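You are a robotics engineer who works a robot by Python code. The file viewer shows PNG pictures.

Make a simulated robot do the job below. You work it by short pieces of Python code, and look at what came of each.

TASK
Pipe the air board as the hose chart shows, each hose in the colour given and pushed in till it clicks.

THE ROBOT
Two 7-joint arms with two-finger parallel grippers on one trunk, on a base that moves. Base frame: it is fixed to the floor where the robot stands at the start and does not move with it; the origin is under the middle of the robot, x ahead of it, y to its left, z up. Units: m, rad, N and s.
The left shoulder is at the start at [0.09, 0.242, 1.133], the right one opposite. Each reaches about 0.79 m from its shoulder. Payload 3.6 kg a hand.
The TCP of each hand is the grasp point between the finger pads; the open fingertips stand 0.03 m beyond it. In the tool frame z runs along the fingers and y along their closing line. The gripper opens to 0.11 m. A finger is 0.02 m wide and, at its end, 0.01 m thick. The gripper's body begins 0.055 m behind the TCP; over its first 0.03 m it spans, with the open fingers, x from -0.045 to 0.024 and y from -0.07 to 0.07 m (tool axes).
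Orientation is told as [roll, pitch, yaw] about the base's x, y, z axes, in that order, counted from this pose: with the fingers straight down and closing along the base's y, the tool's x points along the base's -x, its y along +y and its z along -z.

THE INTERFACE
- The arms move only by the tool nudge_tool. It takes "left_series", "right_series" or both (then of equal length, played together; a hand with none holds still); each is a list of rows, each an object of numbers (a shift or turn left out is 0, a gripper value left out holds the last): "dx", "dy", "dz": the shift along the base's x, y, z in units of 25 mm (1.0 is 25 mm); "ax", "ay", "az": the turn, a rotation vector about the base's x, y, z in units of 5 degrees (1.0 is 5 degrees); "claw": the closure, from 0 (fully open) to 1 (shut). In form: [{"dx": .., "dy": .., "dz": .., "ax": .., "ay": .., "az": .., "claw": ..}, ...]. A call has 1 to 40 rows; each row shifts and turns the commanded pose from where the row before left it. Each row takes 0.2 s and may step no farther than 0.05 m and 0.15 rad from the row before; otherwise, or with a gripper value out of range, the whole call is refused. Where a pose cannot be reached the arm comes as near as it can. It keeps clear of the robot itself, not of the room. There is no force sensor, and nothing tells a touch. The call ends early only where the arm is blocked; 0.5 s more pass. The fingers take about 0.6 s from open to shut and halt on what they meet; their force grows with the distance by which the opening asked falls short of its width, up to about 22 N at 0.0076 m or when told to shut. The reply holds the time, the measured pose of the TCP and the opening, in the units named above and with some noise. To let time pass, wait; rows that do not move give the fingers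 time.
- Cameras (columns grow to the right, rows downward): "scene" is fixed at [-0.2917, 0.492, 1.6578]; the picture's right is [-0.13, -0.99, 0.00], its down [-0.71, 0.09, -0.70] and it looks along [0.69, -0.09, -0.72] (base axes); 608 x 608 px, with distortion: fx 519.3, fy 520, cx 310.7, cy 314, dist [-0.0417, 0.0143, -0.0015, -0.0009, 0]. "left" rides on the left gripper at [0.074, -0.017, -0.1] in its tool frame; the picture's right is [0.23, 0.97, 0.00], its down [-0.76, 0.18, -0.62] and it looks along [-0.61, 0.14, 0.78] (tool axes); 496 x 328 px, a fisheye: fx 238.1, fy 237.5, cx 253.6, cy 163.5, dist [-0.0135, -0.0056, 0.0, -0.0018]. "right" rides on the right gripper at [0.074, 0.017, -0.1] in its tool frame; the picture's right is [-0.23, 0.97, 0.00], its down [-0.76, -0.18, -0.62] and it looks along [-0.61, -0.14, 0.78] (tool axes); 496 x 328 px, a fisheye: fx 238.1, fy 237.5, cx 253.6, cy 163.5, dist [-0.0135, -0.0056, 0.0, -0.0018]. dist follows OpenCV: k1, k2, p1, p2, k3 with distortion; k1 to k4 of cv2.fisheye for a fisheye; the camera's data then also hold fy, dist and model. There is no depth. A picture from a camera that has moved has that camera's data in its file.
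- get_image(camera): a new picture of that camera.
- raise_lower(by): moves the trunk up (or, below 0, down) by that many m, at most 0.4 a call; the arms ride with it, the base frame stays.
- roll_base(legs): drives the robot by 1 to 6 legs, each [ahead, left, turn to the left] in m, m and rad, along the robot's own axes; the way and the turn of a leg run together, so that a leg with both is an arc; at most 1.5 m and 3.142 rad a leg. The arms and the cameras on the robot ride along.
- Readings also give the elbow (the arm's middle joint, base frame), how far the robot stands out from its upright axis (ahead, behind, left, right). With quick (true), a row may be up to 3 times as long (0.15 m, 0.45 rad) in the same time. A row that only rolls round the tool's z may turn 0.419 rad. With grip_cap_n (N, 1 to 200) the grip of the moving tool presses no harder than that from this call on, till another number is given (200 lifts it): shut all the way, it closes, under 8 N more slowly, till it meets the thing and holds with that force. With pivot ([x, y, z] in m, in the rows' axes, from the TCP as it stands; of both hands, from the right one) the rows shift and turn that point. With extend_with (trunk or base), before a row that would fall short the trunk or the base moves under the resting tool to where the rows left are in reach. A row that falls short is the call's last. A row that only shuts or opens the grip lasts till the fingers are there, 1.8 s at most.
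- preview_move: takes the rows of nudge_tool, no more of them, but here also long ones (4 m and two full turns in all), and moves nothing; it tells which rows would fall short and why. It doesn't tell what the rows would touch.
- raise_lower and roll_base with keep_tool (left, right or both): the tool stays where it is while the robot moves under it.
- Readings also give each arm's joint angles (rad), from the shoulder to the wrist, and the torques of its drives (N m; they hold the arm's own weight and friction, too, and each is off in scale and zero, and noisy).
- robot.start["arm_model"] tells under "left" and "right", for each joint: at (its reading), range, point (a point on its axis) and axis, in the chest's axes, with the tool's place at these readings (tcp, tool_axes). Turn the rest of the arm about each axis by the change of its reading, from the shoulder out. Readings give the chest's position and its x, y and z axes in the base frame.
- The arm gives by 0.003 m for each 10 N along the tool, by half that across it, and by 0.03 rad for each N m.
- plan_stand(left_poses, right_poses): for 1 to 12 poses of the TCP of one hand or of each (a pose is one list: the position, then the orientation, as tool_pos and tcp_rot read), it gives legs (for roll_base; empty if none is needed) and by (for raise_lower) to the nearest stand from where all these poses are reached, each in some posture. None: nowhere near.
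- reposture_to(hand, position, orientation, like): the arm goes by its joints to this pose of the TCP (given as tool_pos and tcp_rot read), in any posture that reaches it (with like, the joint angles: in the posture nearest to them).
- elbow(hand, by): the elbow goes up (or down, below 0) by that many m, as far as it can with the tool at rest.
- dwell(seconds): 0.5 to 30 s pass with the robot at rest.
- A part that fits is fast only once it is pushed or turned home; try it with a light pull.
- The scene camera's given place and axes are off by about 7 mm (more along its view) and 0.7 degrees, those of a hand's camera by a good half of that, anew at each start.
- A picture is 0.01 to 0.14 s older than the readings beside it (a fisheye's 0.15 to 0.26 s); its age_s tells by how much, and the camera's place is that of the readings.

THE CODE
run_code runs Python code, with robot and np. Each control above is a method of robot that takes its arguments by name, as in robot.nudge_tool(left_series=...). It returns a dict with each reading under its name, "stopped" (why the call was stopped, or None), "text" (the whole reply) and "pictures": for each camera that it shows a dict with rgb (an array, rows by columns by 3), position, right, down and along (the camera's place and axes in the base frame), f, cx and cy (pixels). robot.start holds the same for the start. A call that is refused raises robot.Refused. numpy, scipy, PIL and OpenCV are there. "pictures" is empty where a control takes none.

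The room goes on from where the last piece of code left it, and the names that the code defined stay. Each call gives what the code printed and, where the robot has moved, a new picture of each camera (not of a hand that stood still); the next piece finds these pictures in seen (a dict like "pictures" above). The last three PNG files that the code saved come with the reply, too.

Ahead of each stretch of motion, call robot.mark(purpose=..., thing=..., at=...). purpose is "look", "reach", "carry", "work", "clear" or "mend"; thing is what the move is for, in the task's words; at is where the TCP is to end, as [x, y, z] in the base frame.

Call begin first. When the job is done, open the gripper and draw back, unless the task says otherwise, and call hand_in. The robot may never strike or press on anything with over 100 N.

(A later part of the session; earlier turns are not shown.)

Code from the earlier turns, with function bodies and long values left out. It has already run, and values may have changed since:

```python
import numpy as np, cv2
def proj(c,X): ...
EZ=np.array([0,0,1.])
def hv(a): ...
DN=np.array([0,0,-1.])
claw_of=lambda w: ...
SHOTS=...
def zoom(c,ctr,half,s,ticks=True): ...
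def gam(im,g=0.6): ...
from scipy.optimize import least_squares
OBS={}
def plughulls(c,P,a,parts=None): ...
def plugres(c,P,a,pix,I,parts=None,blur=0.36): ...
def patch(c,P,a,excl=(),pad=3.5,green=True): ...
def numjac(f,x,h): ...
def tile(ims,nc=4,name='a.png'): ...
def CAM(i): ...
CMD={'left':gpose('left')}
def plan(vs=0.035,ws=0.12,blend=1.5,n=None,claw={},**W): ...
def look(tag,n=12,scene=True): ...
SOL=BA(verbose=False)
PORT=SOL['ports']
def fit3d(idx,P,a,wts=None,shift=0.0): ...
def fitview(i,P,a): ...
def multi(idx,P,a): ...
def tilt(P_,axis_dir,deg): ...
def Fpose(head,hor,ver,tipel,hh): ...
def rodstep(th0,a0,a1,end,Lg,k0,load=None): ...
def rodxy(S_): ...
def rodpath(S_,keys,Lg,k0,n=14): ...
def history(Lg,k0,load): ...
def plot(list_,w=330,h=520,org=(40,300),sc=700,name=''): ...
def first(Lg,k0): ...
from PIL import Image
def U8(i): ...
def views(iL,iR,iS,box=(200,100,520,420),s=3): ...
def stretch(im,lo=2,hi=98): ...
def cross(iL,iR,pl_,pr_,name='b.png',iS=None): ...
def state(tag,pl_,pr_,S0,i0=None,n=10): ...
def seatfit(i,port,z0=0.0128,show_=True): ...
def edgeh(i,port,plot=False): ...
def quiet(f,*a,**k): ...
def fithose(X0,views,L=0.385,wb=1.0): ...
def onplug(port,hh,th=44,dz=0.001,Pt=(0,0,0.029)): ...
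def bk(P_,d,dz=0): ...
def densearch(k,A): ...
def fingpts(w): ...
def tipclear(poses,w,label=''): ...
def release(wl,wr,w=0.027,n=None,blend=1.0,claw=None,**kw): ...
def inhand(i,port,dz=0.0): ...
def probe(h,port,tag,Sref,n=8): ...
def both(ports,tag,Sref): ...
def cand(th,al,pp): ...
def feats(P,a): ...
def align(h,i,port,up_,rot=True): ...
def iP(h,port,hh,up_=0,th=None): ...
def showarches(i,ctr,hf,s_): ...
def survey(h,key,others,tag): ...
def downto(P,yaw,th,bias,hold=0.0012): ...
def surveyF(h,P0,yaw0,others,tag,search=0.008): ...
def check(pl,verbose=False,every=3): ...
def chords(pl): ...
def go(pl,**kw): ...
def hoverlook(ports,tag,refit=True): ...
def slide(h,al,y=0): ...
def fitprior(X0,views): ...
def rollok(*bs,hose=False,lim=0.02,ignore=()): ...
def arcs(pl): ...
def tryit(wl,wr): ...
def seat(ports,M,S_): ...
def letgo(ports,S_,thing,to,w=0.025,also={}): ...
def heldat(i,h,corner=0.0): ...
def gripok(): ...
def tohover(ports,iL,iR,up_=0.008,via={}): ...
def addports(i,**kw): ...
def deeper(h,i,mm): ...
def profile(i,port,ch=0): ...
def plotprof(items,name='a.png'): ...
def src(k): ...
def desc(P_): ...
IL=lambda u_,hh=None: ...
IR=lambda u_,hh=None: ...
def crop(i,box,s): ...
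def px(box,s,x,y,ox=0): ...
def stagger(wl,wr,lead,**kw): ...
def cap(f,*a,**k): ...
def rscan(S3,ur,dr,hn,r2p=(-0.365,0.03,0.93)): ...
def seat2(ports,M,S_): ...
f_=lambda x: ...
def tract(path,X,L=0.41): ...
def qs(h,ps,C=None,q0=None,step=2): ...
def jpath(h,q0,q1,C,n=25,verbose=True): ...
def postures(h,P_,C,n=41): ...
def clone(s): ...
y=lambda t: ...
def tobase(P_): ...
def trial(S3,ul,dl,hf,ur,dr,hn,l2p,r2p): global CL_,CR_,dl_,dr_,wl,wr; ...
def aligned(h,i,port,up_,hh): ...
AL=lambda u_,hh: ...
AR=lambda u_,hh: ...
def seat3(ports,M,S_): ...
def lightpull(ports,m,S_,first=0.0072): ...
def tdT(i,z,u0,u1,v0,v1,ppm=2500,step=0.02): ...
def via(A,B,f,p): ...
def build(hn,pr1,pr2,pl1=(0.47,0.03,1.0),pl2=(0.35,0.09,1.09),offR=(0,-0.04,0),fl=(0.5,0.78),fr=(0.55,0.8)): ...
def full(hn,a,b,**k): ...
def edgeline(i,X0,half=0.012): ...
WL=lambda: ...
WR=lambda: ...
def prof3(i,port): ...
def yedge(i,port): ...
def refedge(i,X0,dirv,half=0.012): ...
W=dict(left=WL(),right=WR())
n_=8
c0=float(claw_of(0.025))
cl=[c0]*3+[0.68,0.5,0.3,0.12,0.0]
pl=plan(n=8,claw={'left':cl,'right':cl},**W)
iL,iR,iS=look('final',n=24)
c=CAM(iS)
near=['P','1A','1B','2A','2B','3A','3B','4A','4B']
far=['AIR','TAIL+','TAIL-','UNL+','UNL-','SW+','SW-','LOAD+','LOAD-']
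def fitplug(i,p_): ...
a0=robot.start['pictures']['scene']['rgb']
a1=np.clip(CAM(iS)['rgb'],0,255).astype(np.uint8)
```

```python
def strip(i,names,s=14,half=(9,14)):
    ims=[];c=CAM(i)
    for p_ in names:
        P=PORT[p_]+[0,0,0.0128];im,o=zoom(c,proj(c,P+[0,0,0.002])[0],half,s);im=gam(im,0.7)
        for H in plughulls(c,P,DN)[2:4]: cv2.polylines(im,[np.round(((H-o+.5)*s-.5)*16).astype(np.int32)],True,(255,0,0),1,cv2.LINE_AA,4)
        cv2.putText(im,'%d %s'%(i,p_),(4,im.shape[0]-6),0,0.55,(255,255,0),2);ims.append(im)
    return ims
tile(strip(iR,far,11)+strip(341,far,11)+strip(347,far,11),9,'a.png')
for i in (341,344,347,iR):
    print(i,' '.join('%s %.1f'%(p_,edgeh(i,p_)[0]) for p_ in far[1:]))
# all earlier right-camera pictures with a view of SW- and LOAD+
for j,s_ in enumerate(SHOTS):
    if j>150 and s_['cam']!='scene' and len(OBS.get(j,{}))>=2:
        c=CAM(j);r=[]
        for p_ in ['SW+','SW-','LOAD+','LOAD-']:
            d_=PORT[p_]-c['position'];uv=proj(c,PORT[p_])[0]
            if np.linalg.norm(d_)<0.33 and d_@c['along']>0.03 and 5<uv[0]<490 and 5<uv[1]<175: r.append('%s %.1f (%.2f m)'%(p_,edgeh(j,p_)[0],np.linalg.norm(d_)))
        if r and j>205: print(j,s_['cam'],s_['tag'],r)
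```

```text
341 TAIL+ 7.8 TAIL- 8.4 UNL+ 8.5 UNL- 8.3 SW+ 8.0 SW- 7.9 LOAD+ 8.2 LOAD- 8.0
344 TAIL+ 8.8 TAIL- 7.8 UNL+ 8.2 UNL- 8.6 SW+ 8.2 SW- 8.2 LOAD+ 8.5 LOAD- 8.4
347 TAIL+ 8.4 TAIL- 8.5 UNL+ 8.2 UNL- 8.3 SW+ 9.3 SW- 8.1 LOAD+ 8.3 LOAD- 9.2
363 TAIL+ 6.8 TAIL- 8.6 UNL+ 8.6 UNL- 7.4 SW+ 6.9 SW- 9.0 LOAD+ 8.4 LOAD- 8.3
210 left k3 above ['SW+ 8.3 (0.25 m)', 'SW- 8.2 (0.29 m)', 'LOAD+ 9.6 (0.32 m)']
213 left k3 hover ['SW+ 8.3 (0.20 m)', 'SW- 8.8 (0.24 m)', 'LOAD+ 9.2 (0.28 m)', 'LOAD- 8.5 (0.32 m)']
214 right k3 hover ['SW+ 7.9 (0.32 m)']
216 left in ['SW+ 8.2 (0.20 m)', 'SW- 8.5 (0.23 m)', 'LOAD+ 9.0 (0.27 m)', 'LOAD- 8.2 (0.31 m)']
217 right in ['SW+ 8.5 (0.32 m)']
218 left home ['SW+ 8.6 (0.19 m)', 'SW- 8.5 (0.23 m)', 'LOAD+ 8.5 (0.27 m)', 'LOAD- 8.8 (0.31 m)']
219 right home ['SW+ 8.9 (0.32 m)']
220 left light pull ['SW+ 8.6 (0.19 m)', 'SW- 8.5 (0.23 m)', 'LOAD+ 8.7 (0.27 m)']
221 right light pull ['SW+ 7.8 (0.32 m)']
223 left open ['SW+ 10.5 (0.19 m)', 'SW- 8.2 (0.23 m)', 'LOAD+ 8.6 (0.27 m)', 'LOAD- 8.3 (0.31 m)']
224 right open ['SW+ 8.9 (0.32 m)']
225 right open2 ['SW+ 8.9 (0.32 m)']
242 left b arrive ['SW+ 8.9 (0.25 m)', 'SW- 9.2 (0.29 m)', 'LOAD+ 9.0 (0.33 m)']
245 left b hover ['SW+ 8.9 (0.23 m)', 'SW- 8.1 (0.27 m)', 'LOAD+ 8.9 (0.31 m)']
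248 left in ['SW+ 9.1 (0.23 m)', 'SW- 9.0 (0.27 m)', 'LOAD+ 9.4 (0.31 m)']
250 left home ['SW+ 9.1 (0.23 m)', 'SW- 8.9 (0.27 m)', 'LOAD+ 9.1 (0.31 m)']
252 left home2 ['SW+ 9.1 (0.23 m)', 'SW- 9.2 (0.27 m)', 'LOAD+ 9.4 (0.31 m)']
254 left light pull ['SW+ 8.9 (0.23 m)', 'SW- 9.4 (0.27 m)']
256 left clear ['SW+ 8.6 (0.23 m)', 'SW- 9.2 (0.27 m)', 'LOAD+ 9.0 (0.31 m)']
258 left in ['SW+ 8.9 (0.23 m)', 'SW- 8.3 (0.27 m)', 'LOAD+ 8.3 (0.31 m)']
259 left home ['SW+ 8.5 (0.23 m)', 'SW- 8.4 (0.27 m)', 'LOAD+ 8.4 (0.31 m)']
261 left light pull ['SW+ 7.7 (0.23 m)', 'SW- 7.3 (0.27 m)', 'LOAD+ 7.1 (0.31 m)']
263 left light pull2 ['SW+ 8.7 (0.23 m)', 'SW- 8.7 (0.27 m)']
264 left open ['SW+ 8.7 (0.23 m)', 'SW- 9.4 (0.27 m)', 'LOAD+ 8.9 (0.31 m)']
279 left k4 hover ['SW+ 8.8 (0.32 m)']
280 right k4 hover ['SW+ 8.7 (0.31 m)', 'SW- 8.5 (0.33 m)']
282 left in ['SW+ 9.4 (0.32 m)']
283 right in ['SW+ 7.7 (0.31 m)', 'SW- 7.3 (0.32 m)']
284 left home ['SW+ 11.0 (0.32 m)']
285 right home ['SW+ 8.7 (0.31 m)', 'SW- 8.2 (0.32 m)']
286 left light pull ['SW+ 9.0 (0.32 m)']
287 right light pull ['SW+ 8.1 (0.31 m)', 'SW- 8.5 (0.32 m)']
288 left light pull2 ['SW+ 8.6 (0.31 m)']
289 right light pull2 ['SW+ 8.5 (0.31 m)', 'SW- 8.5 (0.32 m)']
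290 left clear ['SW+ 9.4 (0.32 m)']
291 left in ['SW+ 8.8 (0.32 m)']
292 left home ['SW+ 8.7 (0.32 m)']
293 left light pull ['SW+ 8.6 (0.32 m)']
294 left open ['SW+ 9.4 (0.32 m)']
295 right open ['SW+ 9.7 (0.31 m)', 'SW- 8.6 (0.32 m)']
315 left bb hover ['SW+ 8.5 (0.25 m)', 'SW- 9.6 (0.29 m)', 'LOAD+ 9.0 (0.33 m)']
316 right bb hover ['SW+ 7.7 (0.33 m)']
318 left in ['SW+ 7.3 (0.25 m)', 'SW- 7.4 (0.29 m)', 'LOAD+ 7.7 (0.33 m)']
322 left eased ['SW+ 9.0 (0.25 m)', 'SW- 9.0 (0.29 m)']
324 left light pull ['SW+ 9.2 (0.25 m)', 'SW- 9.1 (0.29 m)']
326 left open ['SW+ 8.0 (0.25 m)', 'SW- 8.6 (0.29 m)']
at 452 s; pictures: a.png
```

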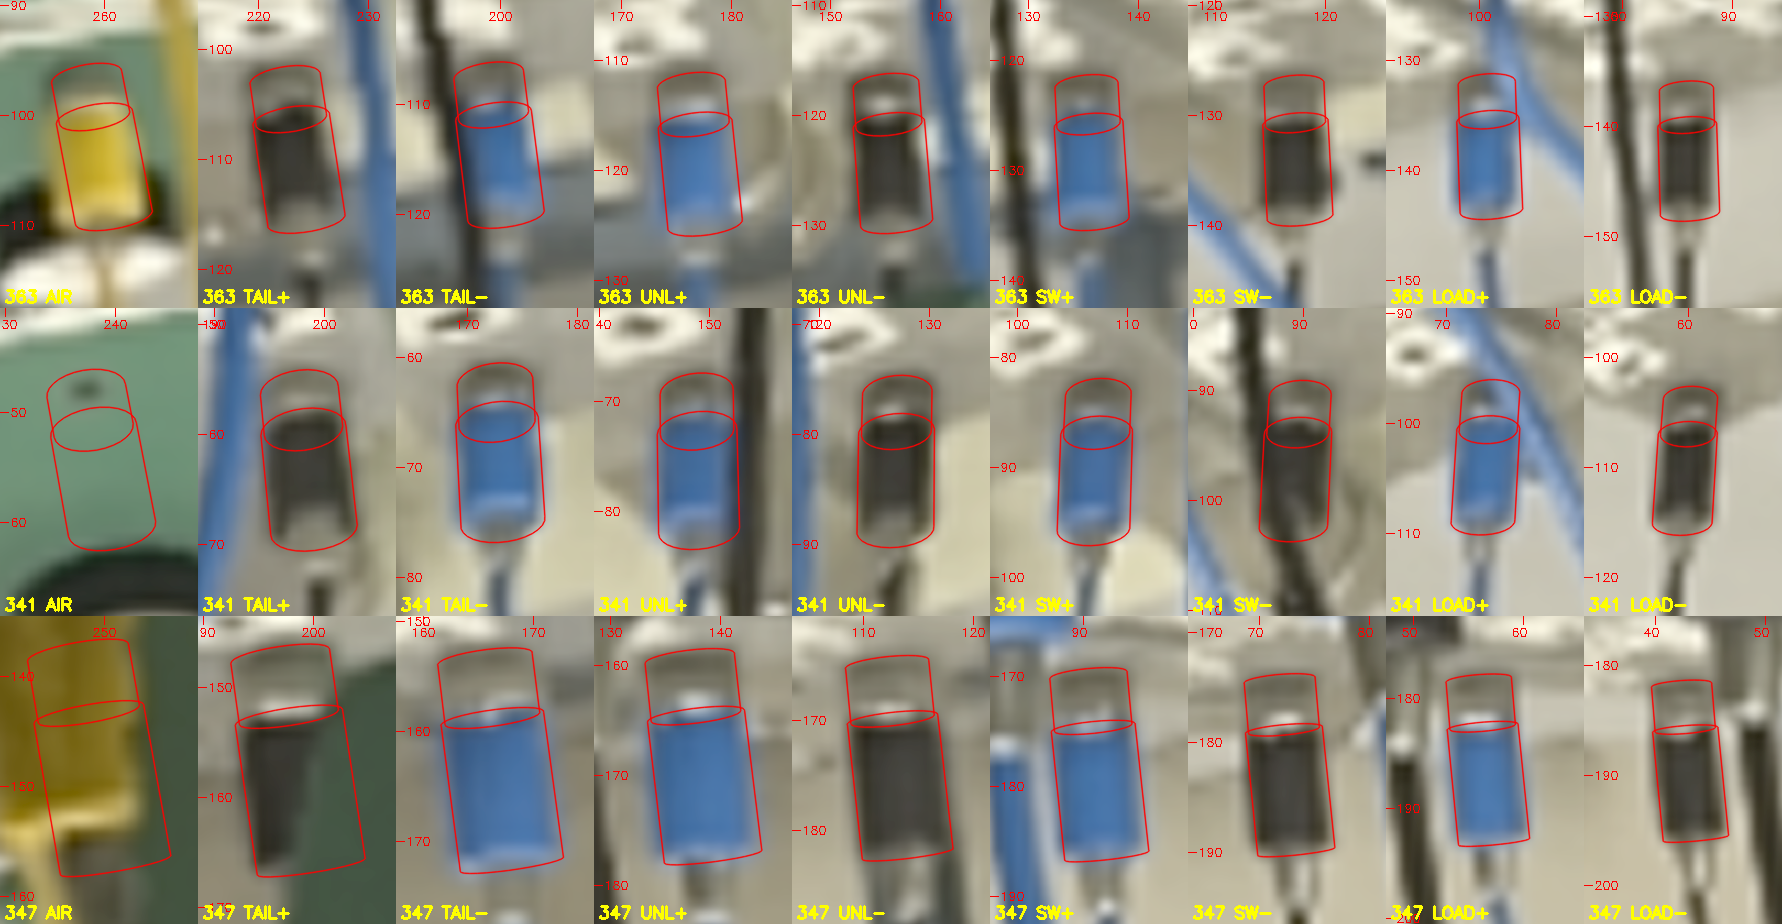

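Request:
hand_in()

```text
Handed in.
```

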